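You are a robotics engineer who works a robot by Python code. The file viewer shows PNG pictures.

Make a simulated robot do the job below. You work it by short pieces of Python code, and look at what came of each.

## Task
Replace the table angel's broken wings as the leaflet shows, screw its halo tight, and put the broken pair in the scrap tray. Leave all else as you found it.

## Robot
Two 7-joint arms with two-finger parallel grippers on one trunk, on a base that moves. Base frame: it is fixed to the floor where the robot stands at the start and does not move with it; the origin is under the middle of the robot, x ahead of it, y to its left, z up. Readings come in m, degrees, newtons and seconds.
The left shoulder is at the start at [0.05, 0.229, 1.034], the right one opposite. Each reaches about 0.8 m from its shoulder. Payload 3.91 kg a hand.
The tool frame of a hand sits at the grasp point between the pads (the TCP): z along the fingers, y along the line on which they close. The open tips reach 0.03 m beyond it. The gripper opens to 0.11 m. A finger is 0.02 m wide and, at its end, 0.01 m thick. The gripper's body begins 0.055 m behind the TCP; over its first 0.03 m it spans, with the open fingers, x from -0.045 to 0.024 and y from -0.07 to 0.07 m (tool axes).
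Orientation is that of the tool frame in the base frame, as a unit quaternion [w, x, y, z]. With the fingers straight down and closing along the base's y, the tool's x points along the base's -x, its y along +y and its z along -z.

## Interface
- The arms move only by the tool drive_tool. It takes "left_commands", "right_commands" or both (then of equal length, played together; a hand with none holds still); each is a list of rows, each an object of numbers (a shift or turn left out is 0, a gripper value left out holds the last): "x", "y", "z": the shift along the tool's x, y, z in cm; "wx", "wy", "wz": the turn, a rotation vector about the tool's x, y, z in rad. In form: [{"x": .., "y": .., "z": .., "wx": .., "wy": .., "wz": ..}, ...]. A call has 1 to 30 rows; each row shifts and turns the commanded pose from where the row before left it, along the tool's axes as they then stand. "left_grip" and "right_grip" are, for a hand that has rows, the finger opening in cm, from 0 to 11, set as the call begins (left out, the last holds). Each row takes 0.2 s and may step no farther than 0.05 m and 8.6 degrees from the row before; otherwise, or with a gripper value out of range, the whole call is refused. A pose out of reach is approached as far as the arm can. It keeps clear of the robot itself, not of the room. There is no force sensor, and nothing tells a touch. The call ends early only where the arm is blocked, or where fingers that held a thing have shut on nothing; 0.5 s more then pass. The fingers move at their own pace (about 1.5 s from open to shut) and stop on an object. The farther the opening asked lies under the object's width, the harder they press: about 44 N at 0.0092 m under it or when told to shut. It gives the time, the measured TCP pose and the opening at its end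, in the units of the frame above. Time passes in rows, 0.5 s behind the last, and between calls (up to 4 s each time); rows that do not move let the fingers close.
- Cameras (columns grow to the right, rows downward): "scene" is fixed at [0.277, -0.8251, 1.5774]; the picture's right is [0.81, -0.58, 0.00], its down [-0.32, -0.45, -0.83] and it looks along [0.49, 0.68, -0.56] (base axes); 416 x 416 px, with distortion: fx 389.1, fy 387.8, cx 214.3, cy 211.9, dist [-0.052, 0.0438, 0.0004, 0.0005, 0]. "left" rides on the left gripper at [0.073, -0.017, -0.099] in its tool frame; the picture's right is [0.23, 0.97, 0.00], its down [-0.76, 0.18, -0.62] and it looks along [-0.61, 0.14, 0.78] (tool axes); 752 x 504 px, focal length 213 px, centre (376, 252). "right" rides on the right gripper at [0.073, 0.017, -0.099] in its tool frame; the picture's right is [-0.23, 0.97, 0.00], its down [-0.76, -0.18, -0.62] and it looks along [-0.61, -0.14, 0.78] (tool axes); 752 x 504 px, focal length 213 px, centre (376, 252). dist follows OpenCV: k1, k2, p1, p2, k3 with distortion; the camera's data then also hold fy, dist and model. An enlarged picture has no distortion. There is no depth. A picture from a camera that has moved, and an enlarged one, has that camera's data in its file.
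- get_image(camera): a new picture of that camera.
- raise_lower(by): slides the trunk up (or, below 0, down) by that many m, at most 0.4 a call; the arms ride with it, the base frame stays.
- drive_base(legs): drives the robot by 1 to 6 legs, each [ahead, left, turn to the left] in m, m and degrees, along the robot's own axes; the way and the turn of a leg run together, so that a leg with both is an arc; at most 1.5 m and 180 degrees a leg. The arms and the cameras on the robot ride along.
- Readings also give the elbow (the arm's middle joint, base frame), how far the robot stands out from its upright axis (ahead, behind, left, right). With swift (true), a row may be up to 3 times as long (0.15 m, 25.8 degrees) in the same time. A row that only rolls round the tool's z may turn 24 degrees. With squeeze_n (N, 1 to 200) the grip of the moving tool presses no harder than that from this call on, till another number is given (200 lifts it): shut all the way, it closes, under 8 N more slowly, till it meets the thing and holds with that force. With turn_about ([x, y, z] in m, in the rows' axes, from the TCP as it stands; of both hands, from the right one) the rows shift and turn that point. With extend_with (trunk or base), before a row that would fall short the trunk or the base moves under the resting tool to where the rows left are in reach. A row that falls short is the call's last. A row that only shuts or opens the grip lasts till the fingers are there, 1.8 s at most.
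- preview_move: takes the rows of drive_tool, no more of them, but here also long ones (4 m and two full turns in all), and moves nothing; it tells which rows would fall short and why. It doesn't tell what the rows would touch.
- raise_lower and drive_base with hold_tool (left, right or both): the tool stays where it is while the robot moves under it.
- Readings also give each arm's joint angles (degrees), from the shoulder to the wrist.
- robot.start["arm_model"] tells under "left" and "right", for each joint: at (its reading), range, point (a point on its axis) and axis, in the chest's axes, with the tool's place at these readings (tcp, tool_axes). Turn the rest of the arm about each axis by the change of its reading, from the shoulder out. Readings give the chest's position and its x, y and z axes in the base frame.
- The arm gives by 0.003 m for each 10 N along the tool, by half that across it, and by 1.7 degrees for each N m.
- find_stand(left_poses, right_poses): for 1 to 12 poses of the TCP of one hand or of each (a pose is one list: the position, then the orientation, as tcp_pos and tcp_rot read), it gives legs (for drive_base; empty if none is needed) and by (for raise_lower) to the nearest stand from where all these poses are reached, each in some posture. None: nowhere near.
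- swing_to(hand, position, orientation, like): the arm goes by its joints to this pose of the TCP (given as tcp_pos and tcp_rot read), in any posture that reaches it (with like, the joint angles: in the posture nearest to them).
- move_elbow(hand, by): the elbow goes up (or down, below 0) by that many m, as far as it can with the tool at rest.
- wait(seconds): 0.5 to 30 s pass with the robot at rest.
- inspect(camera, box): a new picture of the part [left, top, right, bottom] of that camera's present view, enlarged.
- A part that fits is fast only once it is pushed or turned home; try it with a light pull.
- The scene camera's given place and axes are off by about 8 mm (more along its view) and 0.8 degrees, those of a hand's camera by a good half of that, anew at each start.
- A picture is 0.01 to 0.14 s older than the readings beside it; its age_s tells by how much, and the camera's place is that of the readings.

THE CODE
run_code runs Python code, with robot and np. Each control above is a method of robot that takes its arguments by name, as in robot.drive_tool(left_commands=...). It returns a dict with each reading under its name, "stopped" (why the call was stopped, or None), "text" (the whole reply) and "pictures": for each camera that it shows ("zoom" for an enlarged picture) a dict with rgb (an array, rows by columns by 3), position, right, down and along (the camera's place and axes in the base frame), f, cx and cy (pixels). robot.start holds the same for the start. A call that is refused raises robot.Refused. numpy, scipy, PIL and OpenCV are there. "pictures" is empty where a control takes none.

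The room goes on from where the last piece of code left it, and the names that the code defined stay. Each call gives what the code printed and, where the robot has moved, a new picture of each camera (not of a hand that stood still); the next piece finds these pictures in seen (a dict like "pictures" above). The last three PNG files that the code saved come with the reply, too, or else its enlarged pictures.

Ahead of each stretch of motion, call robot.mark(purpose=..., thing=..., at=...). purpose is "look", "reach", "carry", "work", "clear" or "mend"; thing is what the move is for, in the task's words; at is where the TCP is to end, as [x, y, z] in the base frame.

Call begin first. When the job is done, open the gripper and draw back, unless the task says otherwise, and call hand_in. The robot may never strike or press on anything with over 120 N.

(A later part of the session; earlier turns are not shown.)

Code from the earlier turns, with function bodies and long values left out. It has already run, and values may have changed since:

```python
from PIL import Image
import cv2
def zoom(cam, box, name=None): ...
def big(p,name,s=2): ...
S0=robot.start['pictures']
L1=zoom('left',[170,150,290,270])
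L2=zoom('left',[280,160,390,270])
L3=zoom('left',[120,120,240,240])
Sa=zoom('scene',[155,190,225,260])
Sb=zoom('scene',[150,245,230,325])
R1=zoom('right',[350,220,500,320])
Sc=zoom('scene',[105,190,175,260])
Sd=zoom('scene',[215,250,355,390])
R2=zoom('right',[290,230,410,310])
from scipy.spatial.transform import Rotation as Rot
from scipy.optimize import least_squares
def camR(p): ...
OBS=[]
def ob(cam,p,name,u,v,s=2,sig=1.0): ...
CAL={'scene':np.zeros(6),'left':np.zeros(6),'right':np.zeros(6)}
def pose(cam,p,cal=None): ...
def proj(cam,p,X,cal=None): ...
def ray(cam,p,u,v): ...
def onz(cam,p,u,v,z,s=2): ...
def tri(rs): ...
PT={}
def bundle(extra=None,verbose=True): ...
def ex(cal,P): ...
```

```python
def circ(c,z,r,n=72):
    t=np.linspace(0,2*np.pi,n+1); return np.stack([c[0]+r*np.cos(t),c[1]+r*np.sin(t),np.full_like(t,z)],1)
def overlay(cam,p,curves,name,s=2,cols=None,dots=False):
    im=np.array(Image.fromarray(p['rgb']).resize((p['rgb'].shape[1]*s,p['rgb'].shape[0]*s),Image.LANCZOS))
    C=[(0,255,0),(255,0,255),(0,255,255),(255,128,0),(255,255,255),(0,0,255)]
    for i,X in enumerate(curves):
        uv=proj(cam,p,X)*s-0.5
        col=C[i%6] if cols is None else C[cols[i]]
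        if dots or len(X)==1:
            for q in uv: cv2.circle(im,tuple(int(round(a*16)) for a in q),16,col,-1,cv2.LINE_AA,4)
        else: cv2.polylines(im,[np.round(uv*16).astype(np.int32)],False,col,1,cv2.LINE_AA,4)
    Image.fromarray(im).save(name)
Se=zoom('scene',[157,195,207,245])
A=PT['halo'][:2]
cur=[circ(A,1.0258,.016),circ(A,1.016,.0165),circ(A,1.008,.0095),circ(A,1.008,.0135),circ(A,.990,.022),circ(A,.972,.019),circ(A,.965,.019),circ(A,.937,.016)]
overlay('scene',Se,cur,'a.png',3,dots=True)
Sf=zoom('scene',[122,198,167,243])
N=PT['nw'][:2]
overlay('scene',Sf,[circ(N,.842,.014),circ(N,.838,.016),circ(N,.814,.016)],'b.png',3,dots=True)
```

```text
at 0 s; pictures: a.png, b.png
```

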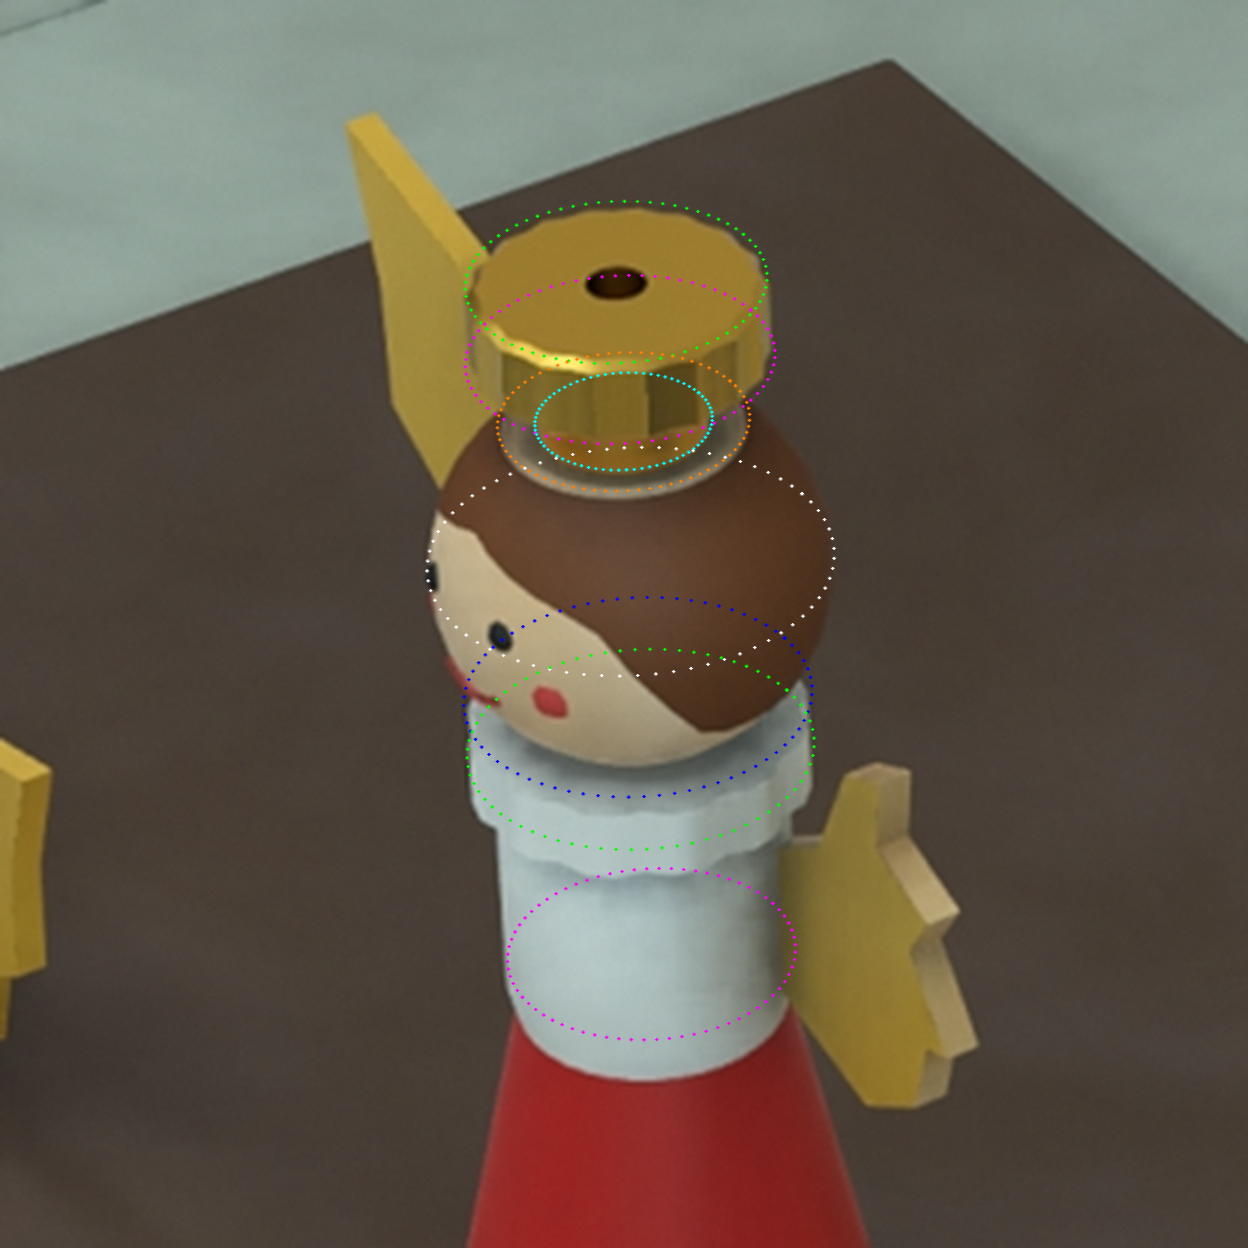

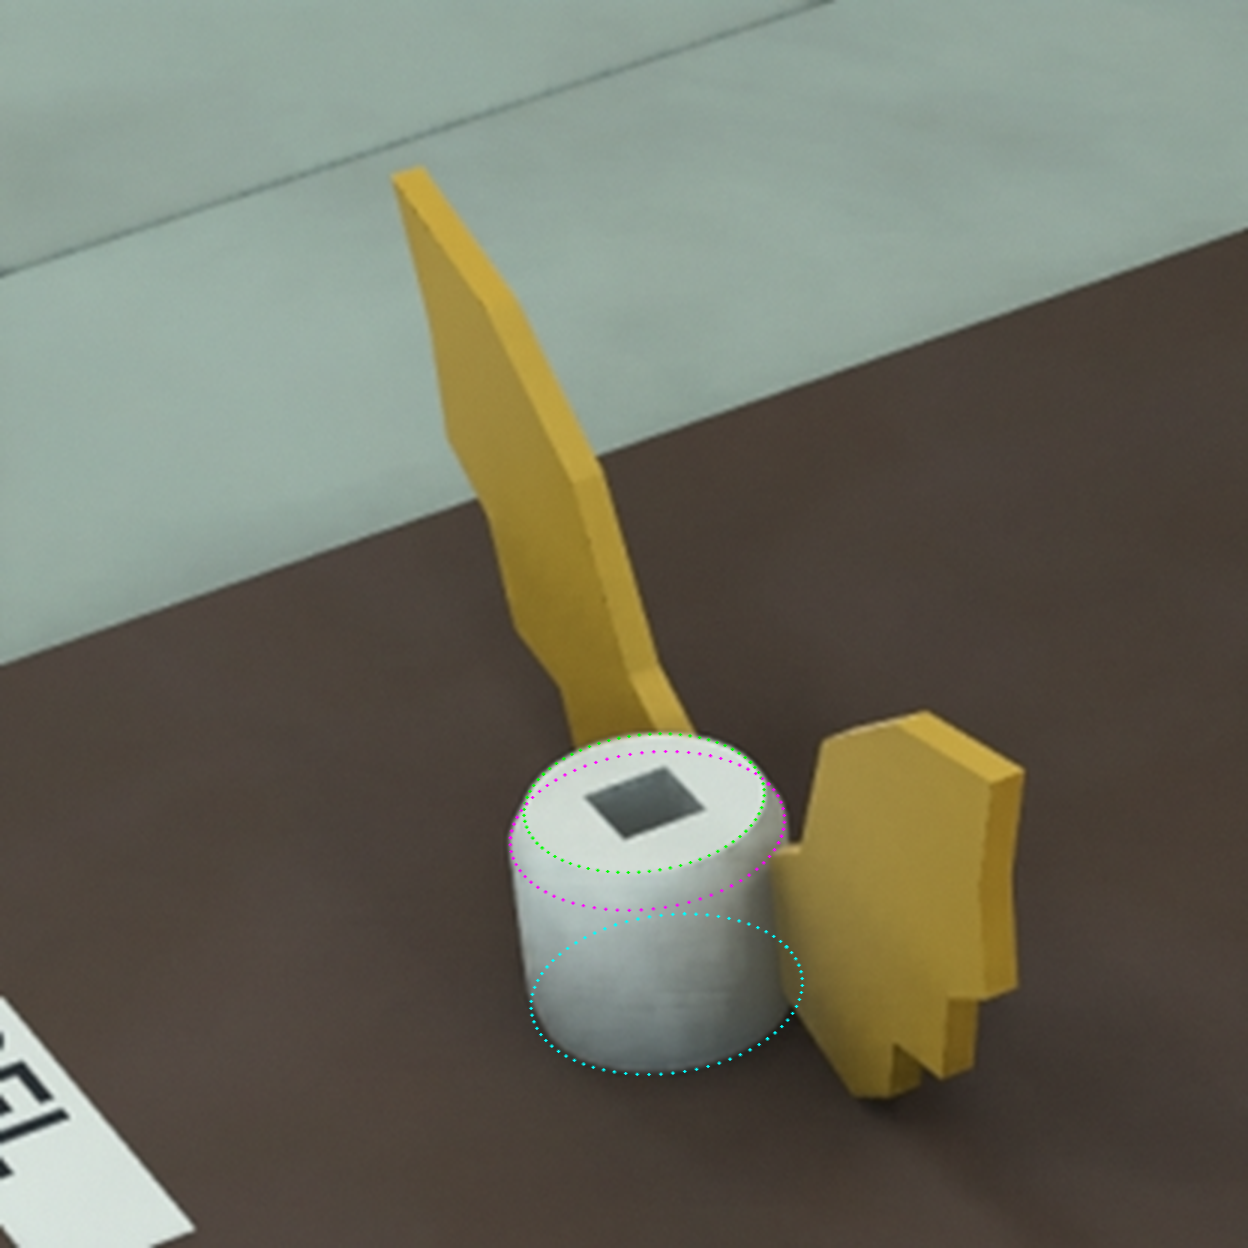

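```python
F1=zoom('right',[195,210,345,310]); big(F1,'a.png')
F2=zoom('right',[440,172,590,272]); big(F2,'b.png')
def Rdown(yaw):  # yaw: heading of the tool's x in the base frame (deg)
    a=np.radians(yaw); x=np.array([np.cos(a),np.sin(a),0]); z=np.array([0,0,-1.]); return np.array([x,np.cross(z,x),z]).T
def q_of(R): q=Rot.from_matrix(R).as_quat(); return [float(q[3]),float(q[0]),float(q[1]),float(q[2])]
def R_of(q): return Rot.from_quat([q[1],q[2],q[3],q[0]]).as_matrix()
q=q_of(Rdown(-90))
poses=[[.717,-.075,1.10]+q,[.717,-.075,.97]+q,[.664,-.186,.85]+q,[.663,-.266,.85]+q,[.84,-.33,.86]+q,[.70,.137,.85]+q,[.70,.137,1.0]+q,[.66,-.35,.85]+q]
print(robot.find_stand(right_poses=poses)['text'])
print(onz('right',S0['right'],366,70,0.05,1),onz('right',S0['right'],465,43,0.05,1))
print('edge',onz('right',R1,0,228,0.806),onz('right',R1,1150,22,0.806))
for uv in [(103,160),(330,47),(655,298),(410,455)]: print('tray',onz('scene',Sd,*uv,0.854))
```

```text
legs: [[0.3, 0.0, 0.0], [0.0, 0.0, 15.0]]
by: 0.0
[ 0.1912 -0.173   0.05  ] [0.2012 0.2522 0.05  ]
edge [ 0.5692 -0.2892  0.806 ] [0.5728 0.0239 0.806 ]
tray [ 0.7747 -0.2251  0.854 ]
tray [ 0.9149 -0.2269  0.854 ]
tray [ 0.9148 -0.4316  0.854 ]
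tray [ 0.7693 -0.4309  0.854 ]
at 0 s; pictures: scene, a.png, b.png
```

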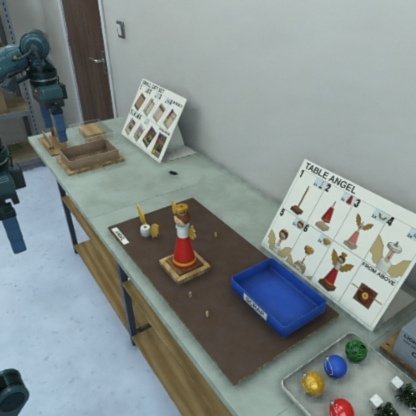

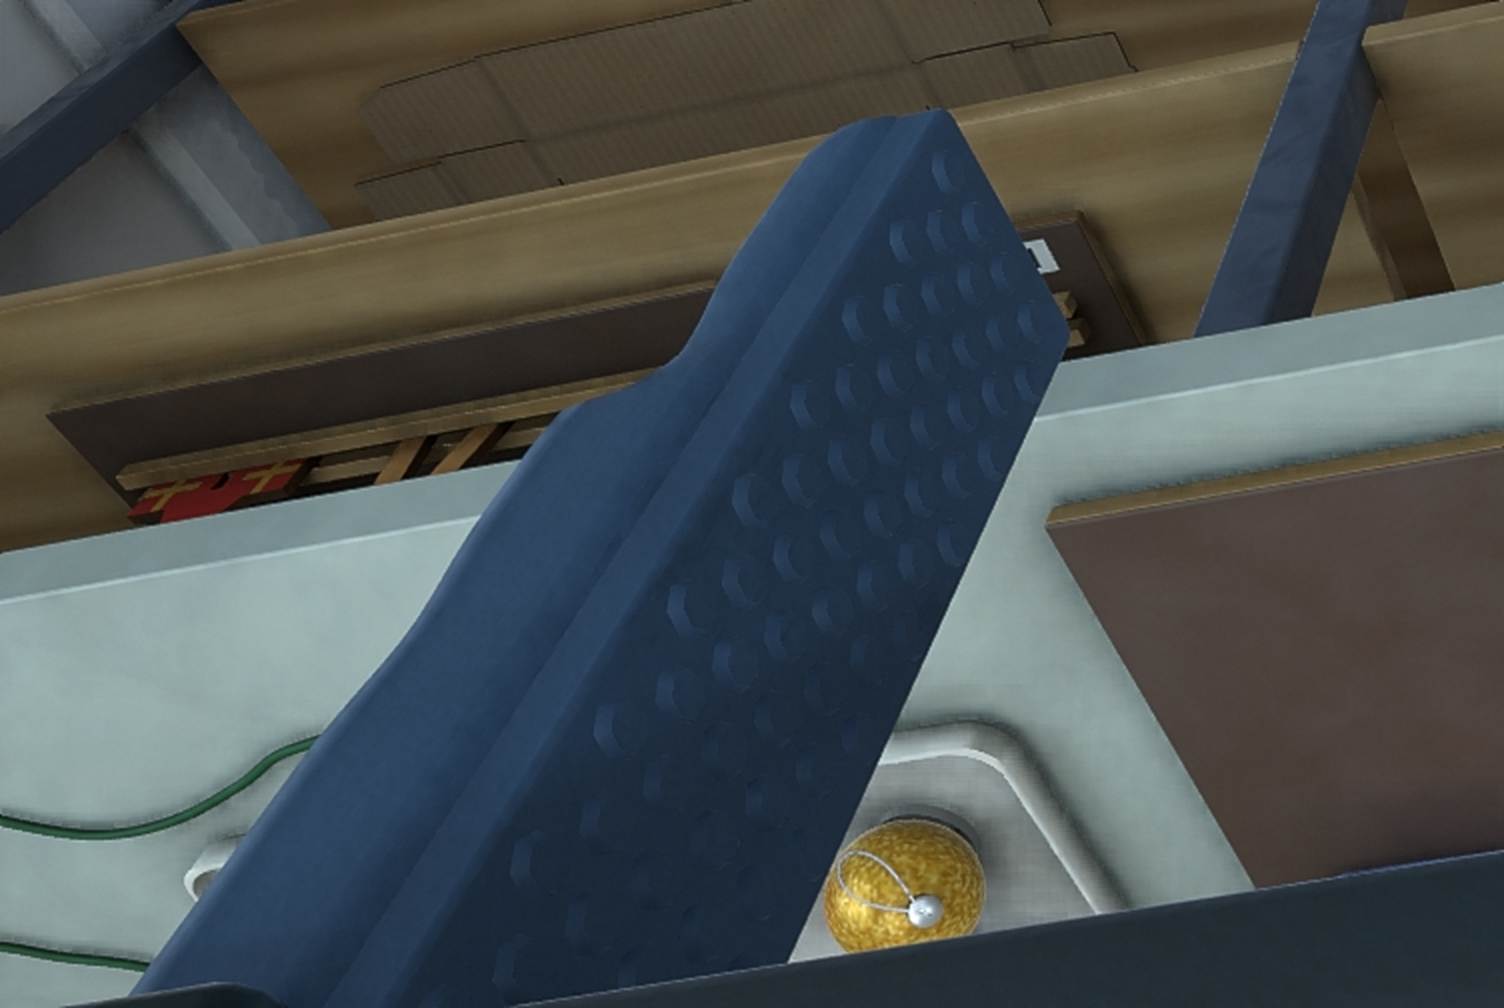

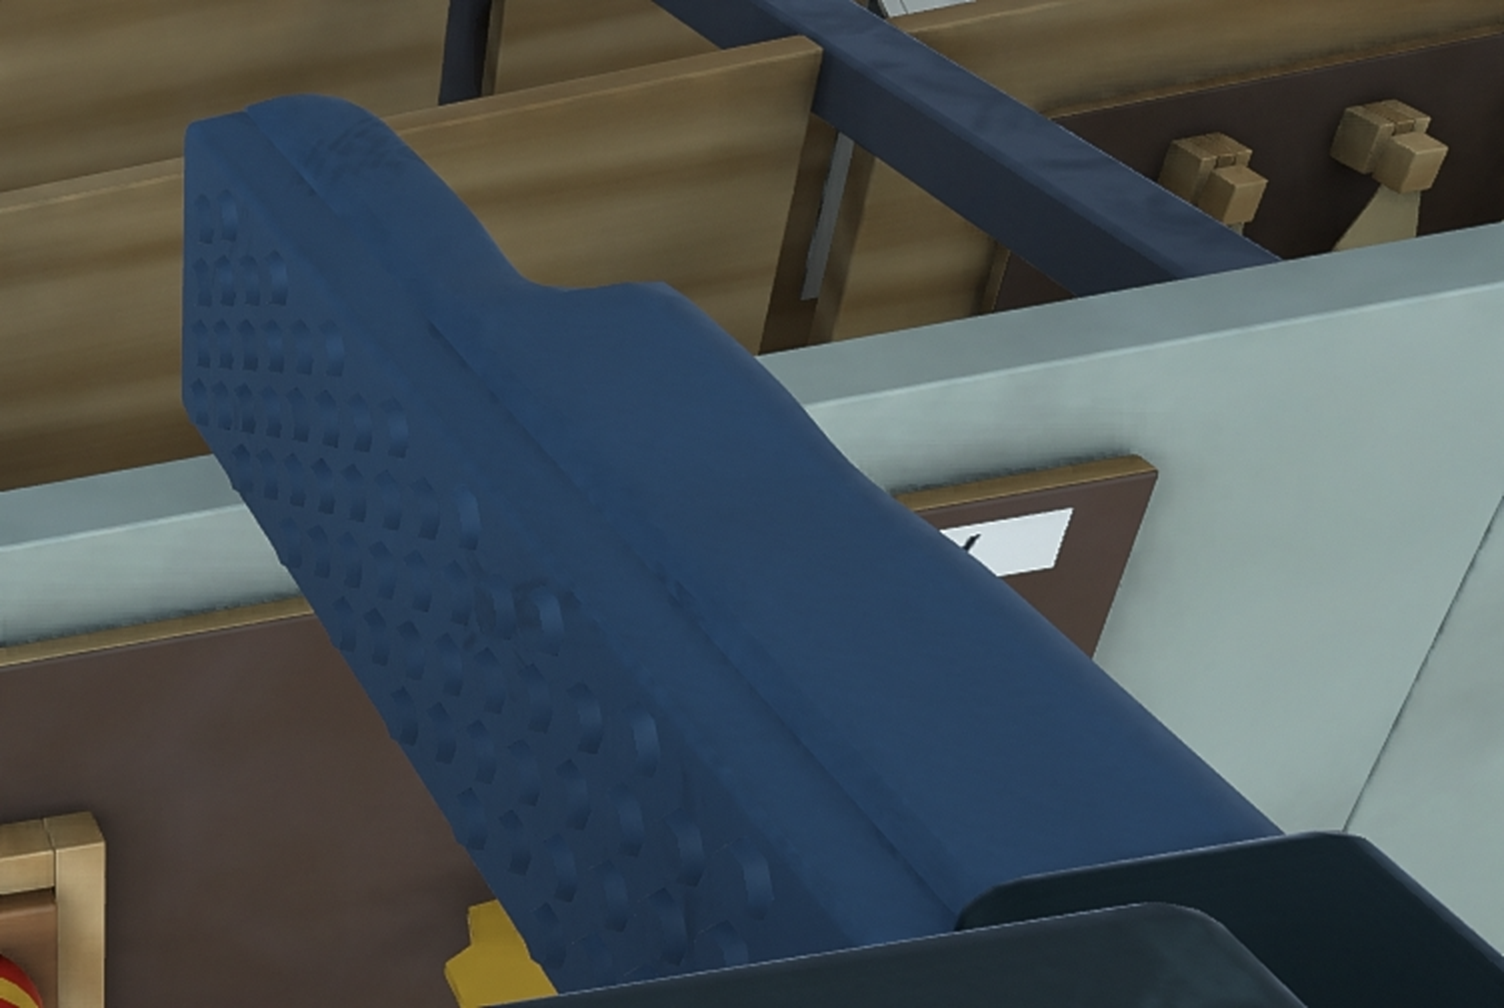

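```python
AM=robot.start['arm_model']
def fk(hand,qd,chest):
    m=AM[hand]; R=np.eye(3); t=np.zeros(3); pts=[];axs=[]
    for i in range(7):
        p=np.array(m['point'][i]);a=np.array(m['axis'][i]);a=a/np.linalg.norm(a)
        pts.append(R@p+t+chest);axs.append(R@a)
        Ri=Rot.from_rotvec(a*np.radians(qd[i]-m['at'][i])).as_matrix()
        t=t+R@(p-Ri@p);R=R@Ri
    return R@np.array(m['tcp'])+t+chest, R@np.array(m['tool_axes']).T,np.array(pts),np.array(axs)
def ik(hand,q0,chest,P,R):
    q=np.array(q0,float); rg=np.array(AM[hand]['range'])
    for it in range(400):
        p,Rc,pts,axs=fk(hand,q,chest)
        e=np.r_[P-p,Rot.from_matrix(R@Rc.T).as_rotvec()]
        n=max(np.linalg.norm(e[:3])/0.01,np.linalg.norm(e[3:])/0.04)
        if n<0.01: break
        if n>1: e=e/n
        J=np.vstack([np.cross(axs,p-pts).T,axs.T])
        q=np.clip(q+np.degrees(J.T@np.linalg.solve(J@J.T+1e-4*np.eye(6),e)),rg[:,0],rg[:,1])
    return q,n,pts
cam=S0['scene']['position']
def losd(pts,T):
    d=(T-cam)/np.linalg.norm(T-cam)
    S=np.vstack([np.linspace(pts[1],pts[3],20),np.linspace(pts[3],pts[5],20)])-cam
    return np.linalg.norm(S-np.outer(S@d,d),axis=1).min()
for bx,by,bz in [(.27,.10,.15),(.28,.17,.15),(.28,.17,.08),(.28,.17,0.0),(.28,.12,0.0)]:
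    ch=np.array([bx,by,1.034+bz]); q=AM['right']['at']; print(bx,by,bz)
    for nm,P in [('halo',[.717,-.075,1.09]),('peg',[.663,-.266,.85]),('head',[.717,-.075,1.04]),('tray',[.83,-.32,.86]),('new',[.70,.137,.85]),('rod',[.717,-.075,1.06])]:
        q,n,pts=ik('right',q,ch,np.array(P),Rdown(-90)); print('  ',nm,q.round(0),round(n,2),pts[3],round(losd(pts,np.array([.717,-.075,1.0])),3))
```

```text
0.27 0.1 0.15
   halo [  86.   40.  -67.  103.  -88.  110. -172.] 15.53 [ 0.5688 -0.3149  1.1755] 0.007
   peg [  83.   72. -108.  107. -100.   67. -172.] 26.34 [ 0.434  -0.4172  1.1628] 0.084
   head [  89.   43.  -80.  105.  -89.   99. -172.] 15.75 [ 0.5596 -0.3267  1.1823] 0.008
   tray [  76.   47.  -92.   55.  -91.   75. -172.] 39.15 [ 0.5403 -0.3413  1.1299] 0.066
   new [  87.    4. -113.   82.  -90.   67. -172.] 8.1 [ 0.6296 -0.1304  1.1584] 0.094
   rod [  89.   42.  -76.  104.  -88.  103. -172.] 15.69 [ 0.5619 -0.3239  1.1837] 0.008
0.28 0.17 0.15
   halo [  85.   52.  -66.  106.  -87.  110. -172.] 19.1 [ 0.5361 -0.2913  1.1756] 0.044
   peg [  70.   79.  -93.  101.  -99.   68. -172.] 32.3 [ 0.402  -0.3599  1.156 ] 0.078
   head [  86.   55.  -77.  108.  -89.  100. -172.] 19.38 [ 0.5255 -0.3003  1.1753] 0.046
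   tray [  74.   49.  -88.   45.  -91.   76. -172.] 44.46 [ 0.5406 -0.2795  1.1246] 0.044
   new [  92.   14. -119.   95.  -91.   61. -172.] 7.81 [ 0.6348 -0.119   1.1837] 0.119
   rod [  92.   55.  -80.  108.  -85.  100. -172.] 19.39 [ 0.5256 -0.3001  1.1944] 0.05
0.28 0.17 0.08
   halo [  90.   47.  -59.   99.  -82.  115. -172.] 19.04 [ 0.5555 -0.2724  1.1257] 0.033
   peg [  64.   83.  -75.  106.  -96.   80. -172.] 32.57 [ 0.3839 -0.3643  1.0934] 0.086
   head [  82.   49.  -58.  104.  -88.  115. -172.] 18.96 [ 0.5459 -0.2817  1.0957] 0.031
   tray [  80.   53.  -85.   52.  -93.   84. -172.] 43.27 [ 0.5315 -0.2932  1.0816] 0.079
   new [  92.   19. -106.   99.  -91.   75. -172.] 7.96 [ 0.6287 -0.1443  1.119 ] 0.058
   rod [  86.   49.  -60.  103.  -85.  115. -172.] 18.91 [ 0.5483 -0.28    1.1105] 0.032
0.28 0.17 0.0
   halo [ 104.   41.  -62.   86.  -74.  115. -172.] 20.32 [ 0.5651 -0.2509  1.1005] 0.033
   peg [  72.   84.  -69.  108.  -91.   93. -172.] 32.61 [ 0.3797 -0.3655  1.025 ] 0.088
   head [  95.   45.  -60.   94.  -79.  115. -172.] 19.34 [ 0.5607 -0.2649  1.0645] 0.024
   tray [  90.   54.  -86.   53.  -93.   93. -172.] 42.98 [ 0.53   -0.2967  1.0344] 0.108
   new [  90.   22.  -88.  101.  -90.   91. -172.] 8.06 [ 0.6257 -0.1543  1.0326] 0.051
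   rod [  98.   43.  -60.   91.  -77.  115. -172.] 19.65 [ 0.5629 -0.2597  1.0786] 0.027
0.28 0.12 0.0
   halo [ 104.   35.  -62.   87.  -74.  115. -172.] 17.18 [ 0.5841 -0.2731  1.1049] 0.01
   peg [  72.   80.  -69.  114.  -92.   94. -172.] 28.43 [ 0.4006 -0.4112  1.0185] 0.088
   head [  96.   38.  -60.   95.  -79.  115. -172.] 16.19 [ 0.5827 -0.2864  1.0687] 0.007
   tray [  89.   53.  -85.   62.  -92.   93. -172.] 38.86 [ 0.5305 -0.3463  1.0329] 0.131
   new [  90.   13.  -89.   94.  -90.   91. -172.] 7.1 [ 0.637  -0.157   1.0336] 0.041
   rod [  99.   37.  -61.   92.  -77.  115. -172.] 16.5 [ 0.5837 -0.2815  1.0829] 0.008
at 0 s; pictures: none, as the robot has not moved
```

```python
for bx,by,bz in [(.27,.10,.15),(.28,.17,.2),(.28,.17,.15),(.28,.17,.08),(.28,.17,0.0),(.30,.2,0.12)]:
    ch=np.array([bx,by,1.034+bz]); q=AM['right']['at']; print(bx,by,bz)
    for nm,P in [('halo',[.717,-.075,1.09]),('peg',[.663,-.266,.85]),('head',[.717,-.075,1.04]),('tray',[.83,-.32,.86]),('new',[.70,.137,.85]),('rod',[.717,-.075,1.06])]:
        q,n,pts=ik('right',q,ch,np.array(P),Rdown(90)); print('  ',nm,q.round(0),round(n,2),pts[3],round(losd(pts,np.array([.717,-.075,1.0])),3))
```

```text
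0.27 0.1 0.15
   halo [ 126.   38. -120.  103.  -64.   80.  -35.] 0.0 [ 0.5314 -0.3071  1.3259] 0.117
   peg [ 108.   65. -140.  107.  -93.   55.  -51.] 0.0 [ 0.4596 -0.4051  1.2125] 0.062
   head [ 121.   38. -122.  105.  -69.   74.  -33.] 0.01 [ 0.5427 -0.3079  1.3063] 0.101
   tray [  91.   43. -125.   54.  -68.   63.  -84.] 0.01 [ 0.5578 -0.3288  1.1778] 0.019
   new [  95.   -1. -123.   82.  -80.   58.  -11.] 0.01 [ 0.6298 -0.1094  1.1975] 0.137
   rod [ 122.   39. -119.  104.  -68.   77.  -34.] 0.0 [ 0.539  -0.3098  1.3101] 0.103
0.28 0.17 0.2
   halo [ 121.   51. -121.  108.  -73.   79.  -40.] 0.0 [ 0.5131 -0.2895  1.3333] 0.136
   peg [  98.   70. -138.   96.  -92.   50.  -64.] 0.0 [ 0.4488 -0.3461  1.2353] 0.046
   head [ 116.   51. -124.  109.  -78.   73.  -38.] 0.01 [ 0.5231 -0.2883  1.3158] 0.122
   tray [  79.   42. -120.   35.  -63.   63. -101.] 0.0 [ 0.567  -0.2522  1.1791] 0.012
   new [  89.   10. -127.   90.  -90.   53.  -10.] 0.0 [ 0.6381 -0.0964  1.2192] 0.161
   rod [ 120.   50. -125.  109.  -75.   74.  -39.] 0.0 [ 0.5187 -0.2865  1.3296] 0.134
0.28 0.17 0.15
   halo [ 127.   50. -119.  106.  -68.   84.  -41.] 0.0 [ 0.5049 -0.2871  1.3019] 0.118
   peg [ 107.   75. -137.  101.  -92.   59.  -65.] 0.0 [ 0.4224 -0.3554  1.1967] 0.066
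   head [ 122.   51. -122.  108.  -73.   78.  -40.] 0.01 [ 0.5129 -0.289   1.2848] 0.103
   tray [  88.   46. -122.   45.  -66.   66.  -96.] 0.0 [ 0.5565 -0.2708  1.1649] 0.008
   new [  96.   12. -124.   95.  -87.   57.  -10.] 0.0 [ 0.6363 -0.1078  1.2027] 0.141
   rod [ 124.   51. -121.  108.  -71.   81.  -41.] 0.0 [ 0.5094 -0.2883  1.2924] 0.11
0.28 0.17 0.08
   halo [ 133.   48. -117.  100.  -62.   92.  -44.] 0.0 [ 0.4966 -0.2783  1.2578] 0.104
   peg [ 118.   81. -135.  106.  -90.   72.  -66.] 0.0 [ 0.3935 -0.3626  1.1321] 0.083
   head [ 129.   50. -119.  105.  -66.   86.  -42.] 0.01 [ 0.5018 -0.2848  1.2406] 0.089
   tray [  98.   50. -124.   51.  -68.   72.  -93.] 0.01 [ 0.5432 -0.2841  1.1335] 0.038
   new [ 104.   15. -120.   99.  -80.   62.  -11.] 0.0 [ 0.6278 -0.1202  1.1781] 0.115
   rod [ 129.   50. -116.  103.  -65.   90.  -42.] 0.0 [ 0.5011 -0.2842  1.2427] 0.091
0.28 0.17 0.0
   halo [ 139.   44. -114.   90.  -56.  102.  -47.] 0.0 [ 0.4911 -0.2599  1.2079] 0.101
   peg [ 129.   83. -131.  108.  -86.   86.  -67.] 0.0 [ 0.3795 -0.3648  1.0574] 0.088
   head [ 136.   47. -116.   97.  -59.   96.  -45.] 0.01 [ 0.4933 -0.2721  1.1903] 0.085
   tray [ 108.   50. -124.   53.  -69.   81.  -93.] 0.01 [ 0.5334 -0.2876  1.0879] 0.072
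   new [ 113.   16. -116.  101.  -70.   68.  -15.] 0.01 [ 0.6108 -0.1298  1.1464] 0.092
   rod [ 135.   46. -112.   95.  -59.  100.  -45.] 0.0 [ 0.4963 -0.2702  1.1897] 0.085
0.3 0.2 0.12
   halo [ 131.   57. -118.  108.  -67.   91.  -44.] 0.0 [ 0.4957 -0.2783  1.2686] 0.109
   peg [ 114.   85. -137.  104.  -93.   67.  -71.] 0.0 [ 0.3955 -0.3363  1.1582] 0.076
   head [ 127.   58. -121.  111.  -72.   84.  -43.] 0.01 [ 0.5003 -0.2823  1.2529] 0.097
   tray [  93.   52. -124.   49.  -67.   68.  -98.] 0.0 [ 0.5537 -0.2636  1.1544] 0.013
   new [ 100.   19. -123.  105.  -88.   59.   -8.] 0.0 [ 0.6457 -0.1161  1.193 ] 0.128
   rod [ 128.   58. -119.  110.  -70.   87.  -43.] 0.0 [ 0.4984 -0.2813  1.2581] 0.101
at 0 s; pictures: none, as the robot has not moved
```

```python
robot.mark(purpose='reach',thing='halo',at=[0.586,0.004,1.186])
r=robot.drive_base(legs=[[0.27,0.16,0]]); print(r['text']); LAST=r
```

```text
clock: 2.4
left_tcp_pos: [0.7786, 0.3528, 1.2164]
left_tcp_rot: [0.001, 0.0, 1.0, 0.001]
left_finger_gap: 0.11
left_joint angles: [141.0, 10.0, -132.0, 36.3, -38.1, 115.2, -161.0]
left_elbow: [0.5242, 0.4269, 1.2632]
right_tcp_pos: [0.5868, 0.0028, 1.1873]
right_tcp_rot: [0.0, 0.0, 1.0, -0.001]
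right_finger_gap: 0.1102
right_joint angles: [141.3, 37.1, -88.8, 95.2, -42.8, 115.2, -110.2]
right_elbow: [0.4795, -0.2417, 1.237]
trunk travel left (down, up): [-0.254, 0.249]
robot x, y, heading: [0.27, 0.1584, -0.0]
stands out: [0.554, 0.295, 0.339, 0.461]
chest position: [0.271, 0.1596, 1.0339]
chest axes: [[1.0, 0.0, -0.0002], [0.0, 1.0, -0.0001], [0.0002, 0.0001, 1.0]]
at 2 s; pictures: scene, right, left
```

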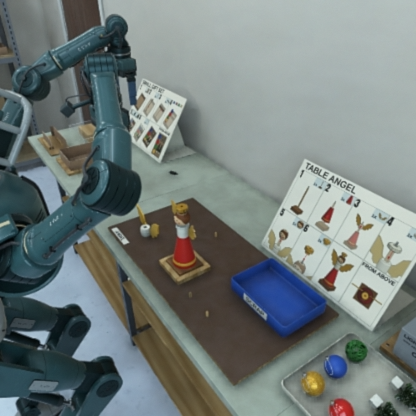

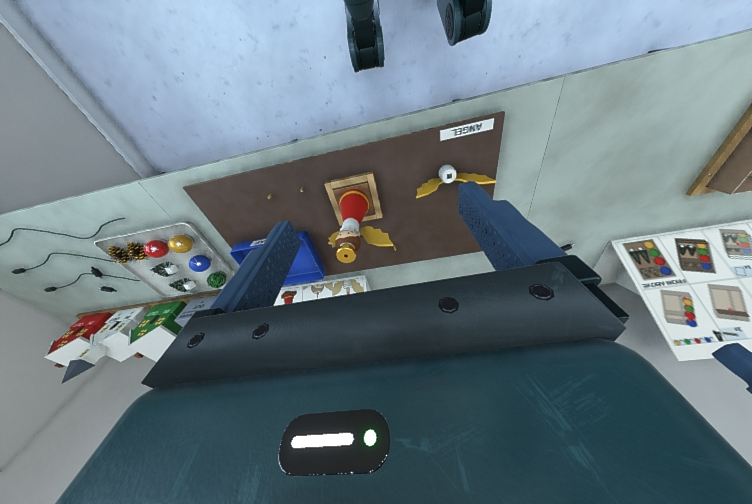

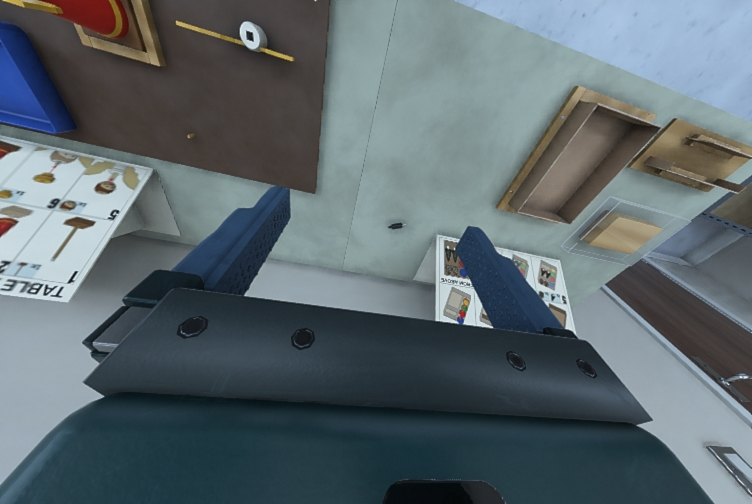

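```python
R3=zoom('right',[290,168,440,268]); big(R3,'a.png')
R4=zoom('right',[385,105,535,205]); big(R4,'b.png')
R5=zoom('right',[178,160,328,260]); big(R5,'c.png')
print({k:v for k,v in R3.items() if k!='rgb'})
```

```text
{'position': array([0.5129, 0.021 , 1.2867]), 'right': array([ 0.2265,  0.974 , -0.0005]), 'down': array([ 0.7615, -0.1768,  0.6237]), 'along': array([ 0.6074, -0.1416, -0.7817]), 'f': 1066.4, 'cx': 431.1, 'cy': 422.5, 'age_s': 0.022}
at 2 s; pictures: a.png, b.png, c.png
```

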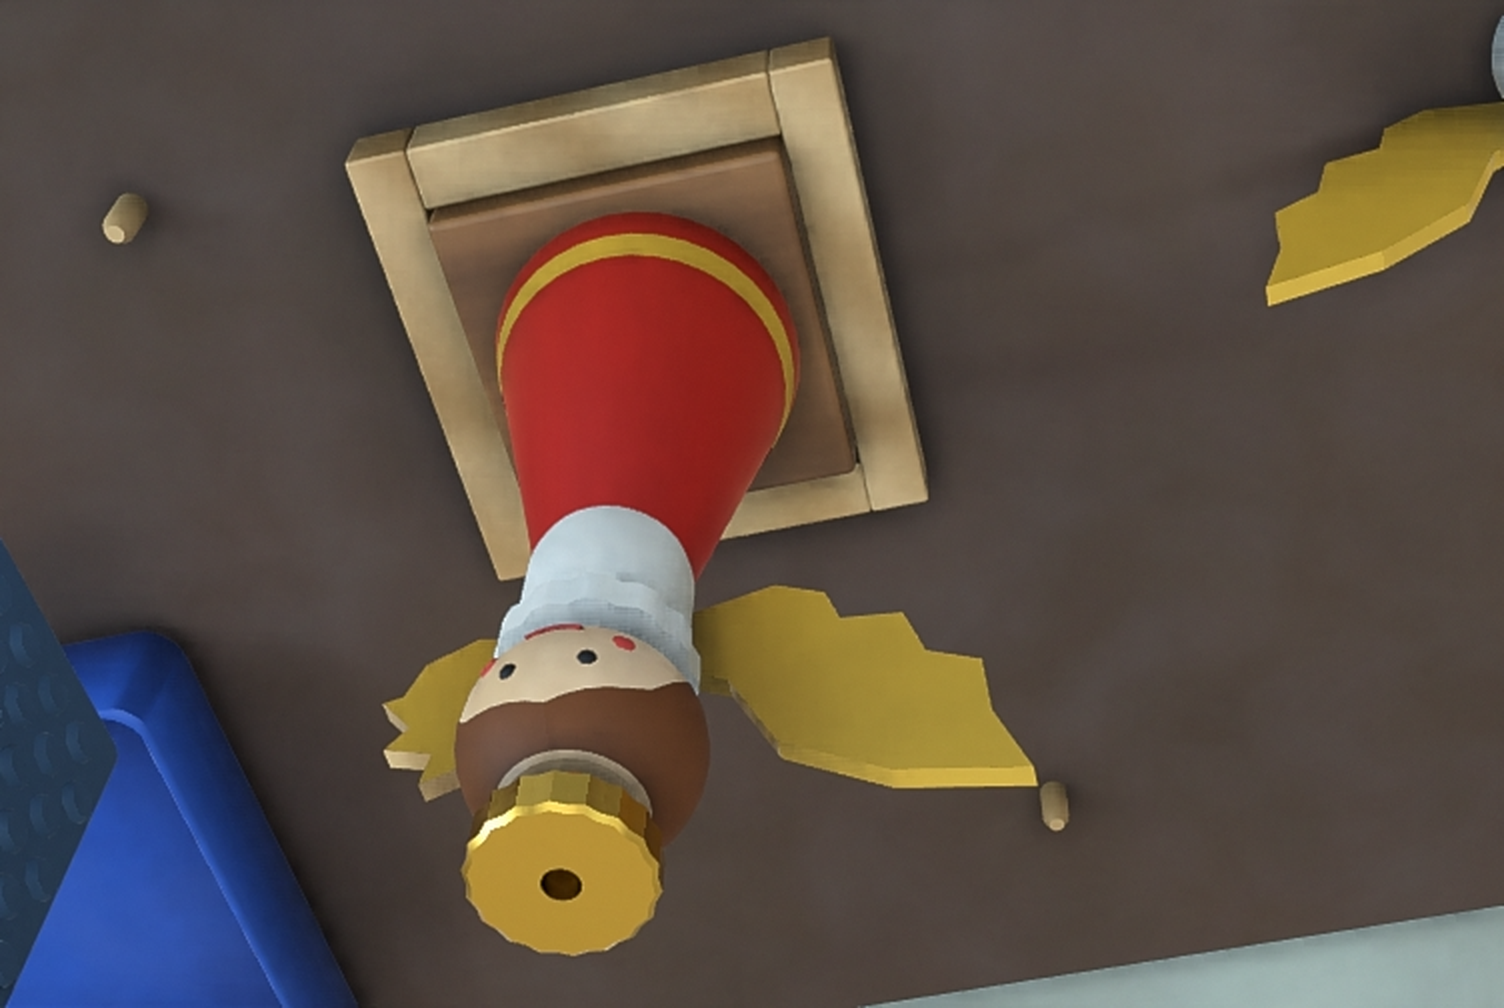

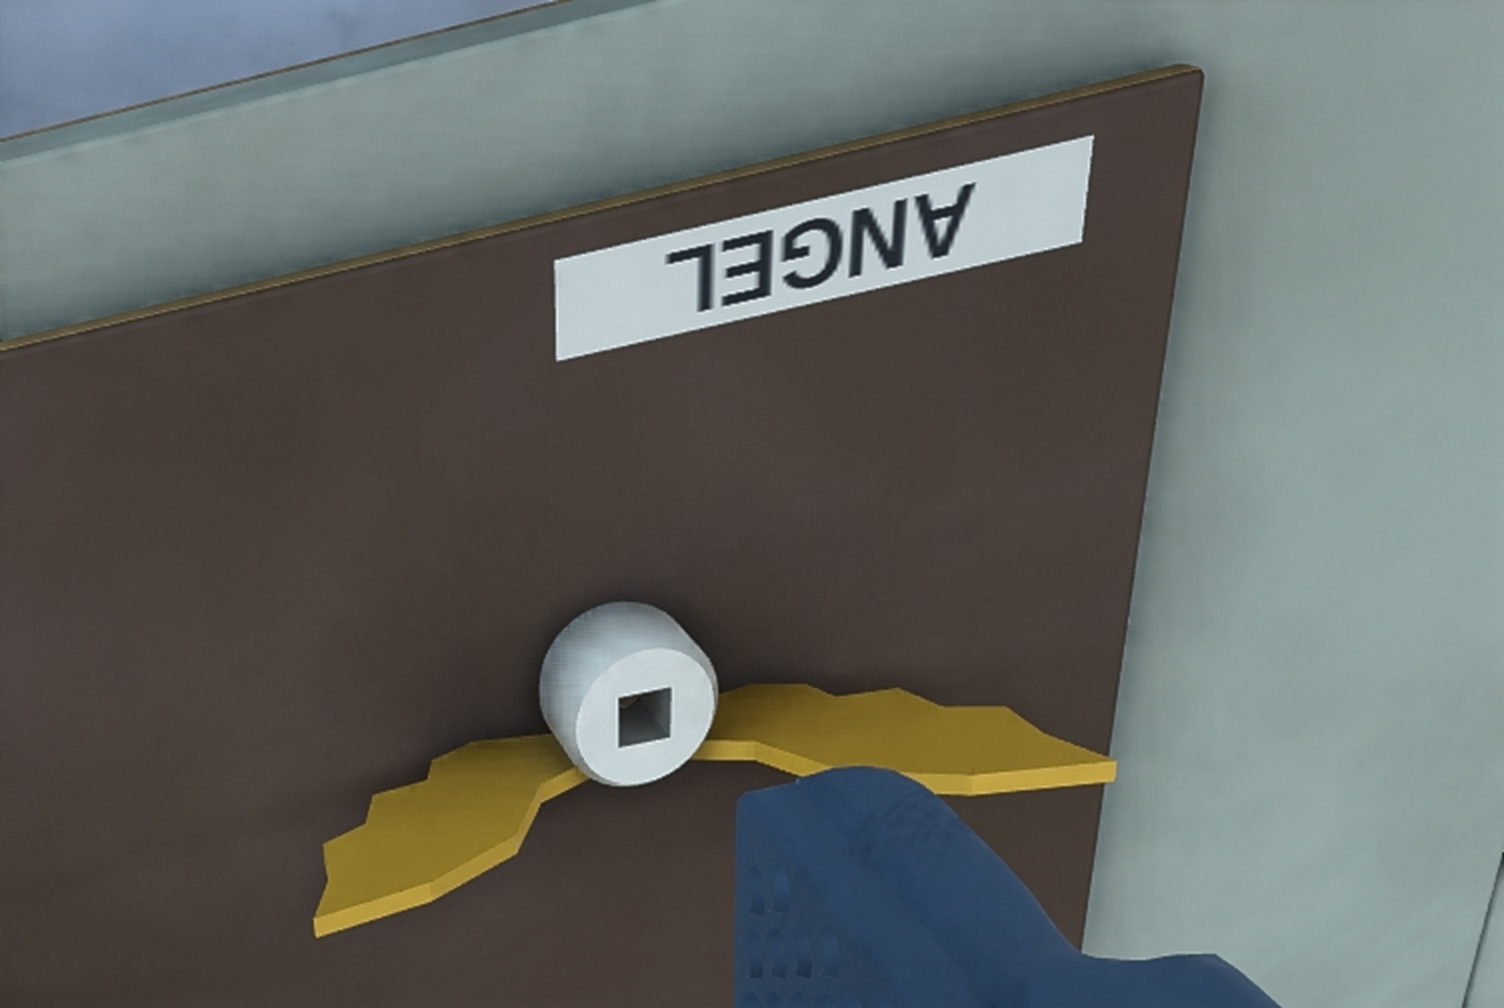

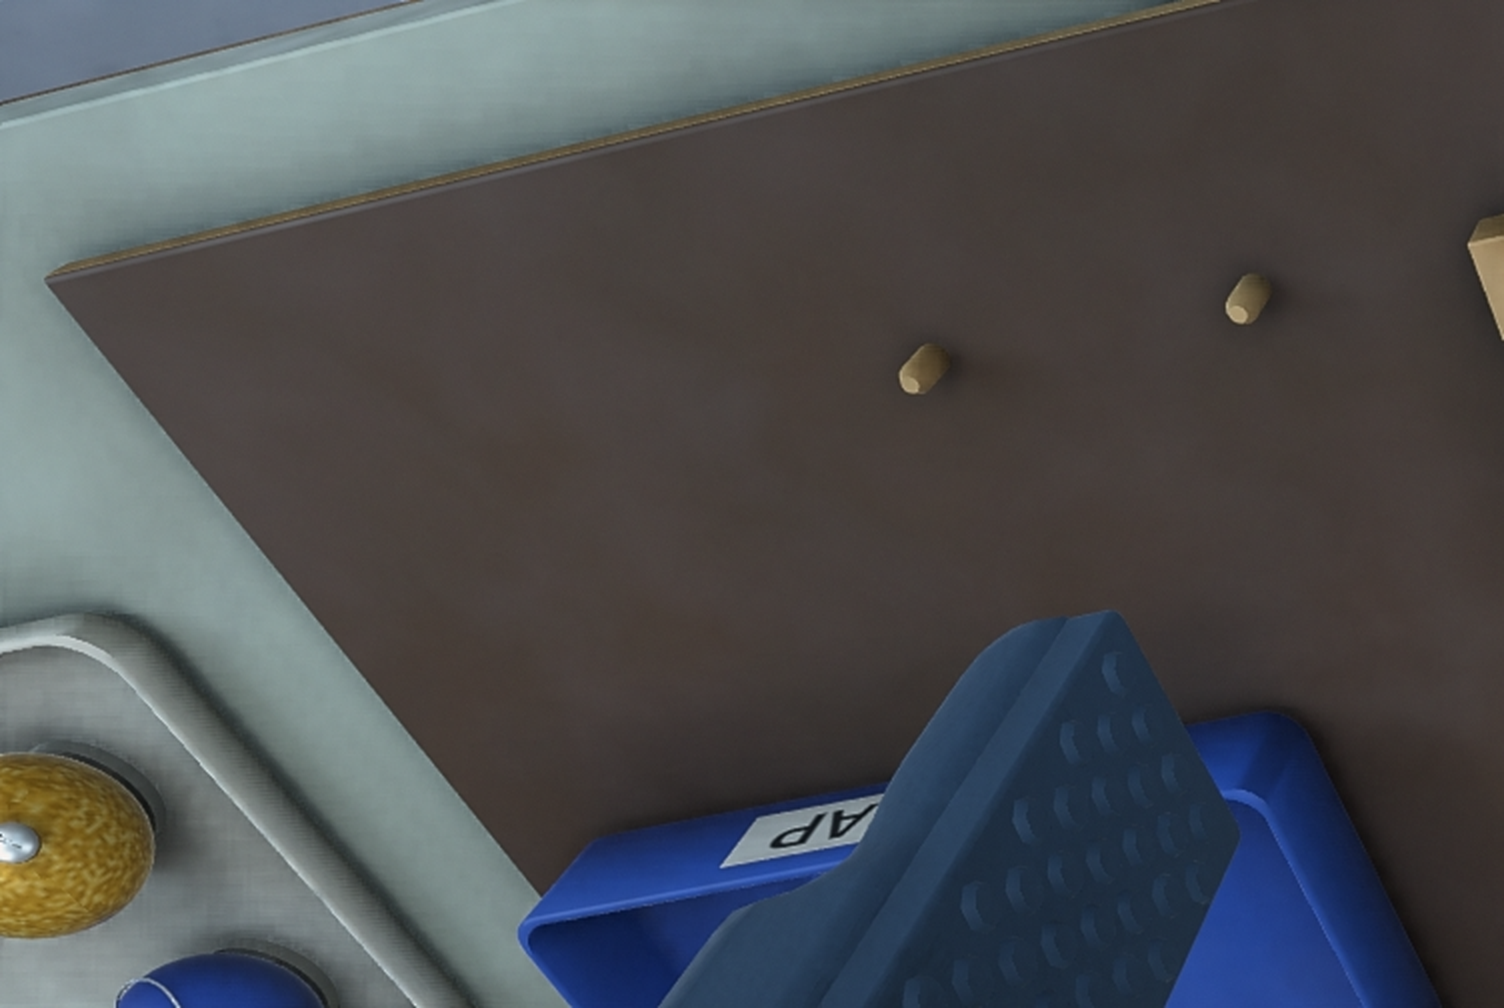

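```python
L4=zoom('left',[160,0,310,100]); big(L4,'a.png')
L5=zoom('left',[60,0,285,150]); big(L5,'b.png')
```

```text
at 2 s; pictures: a.png, b.png
```

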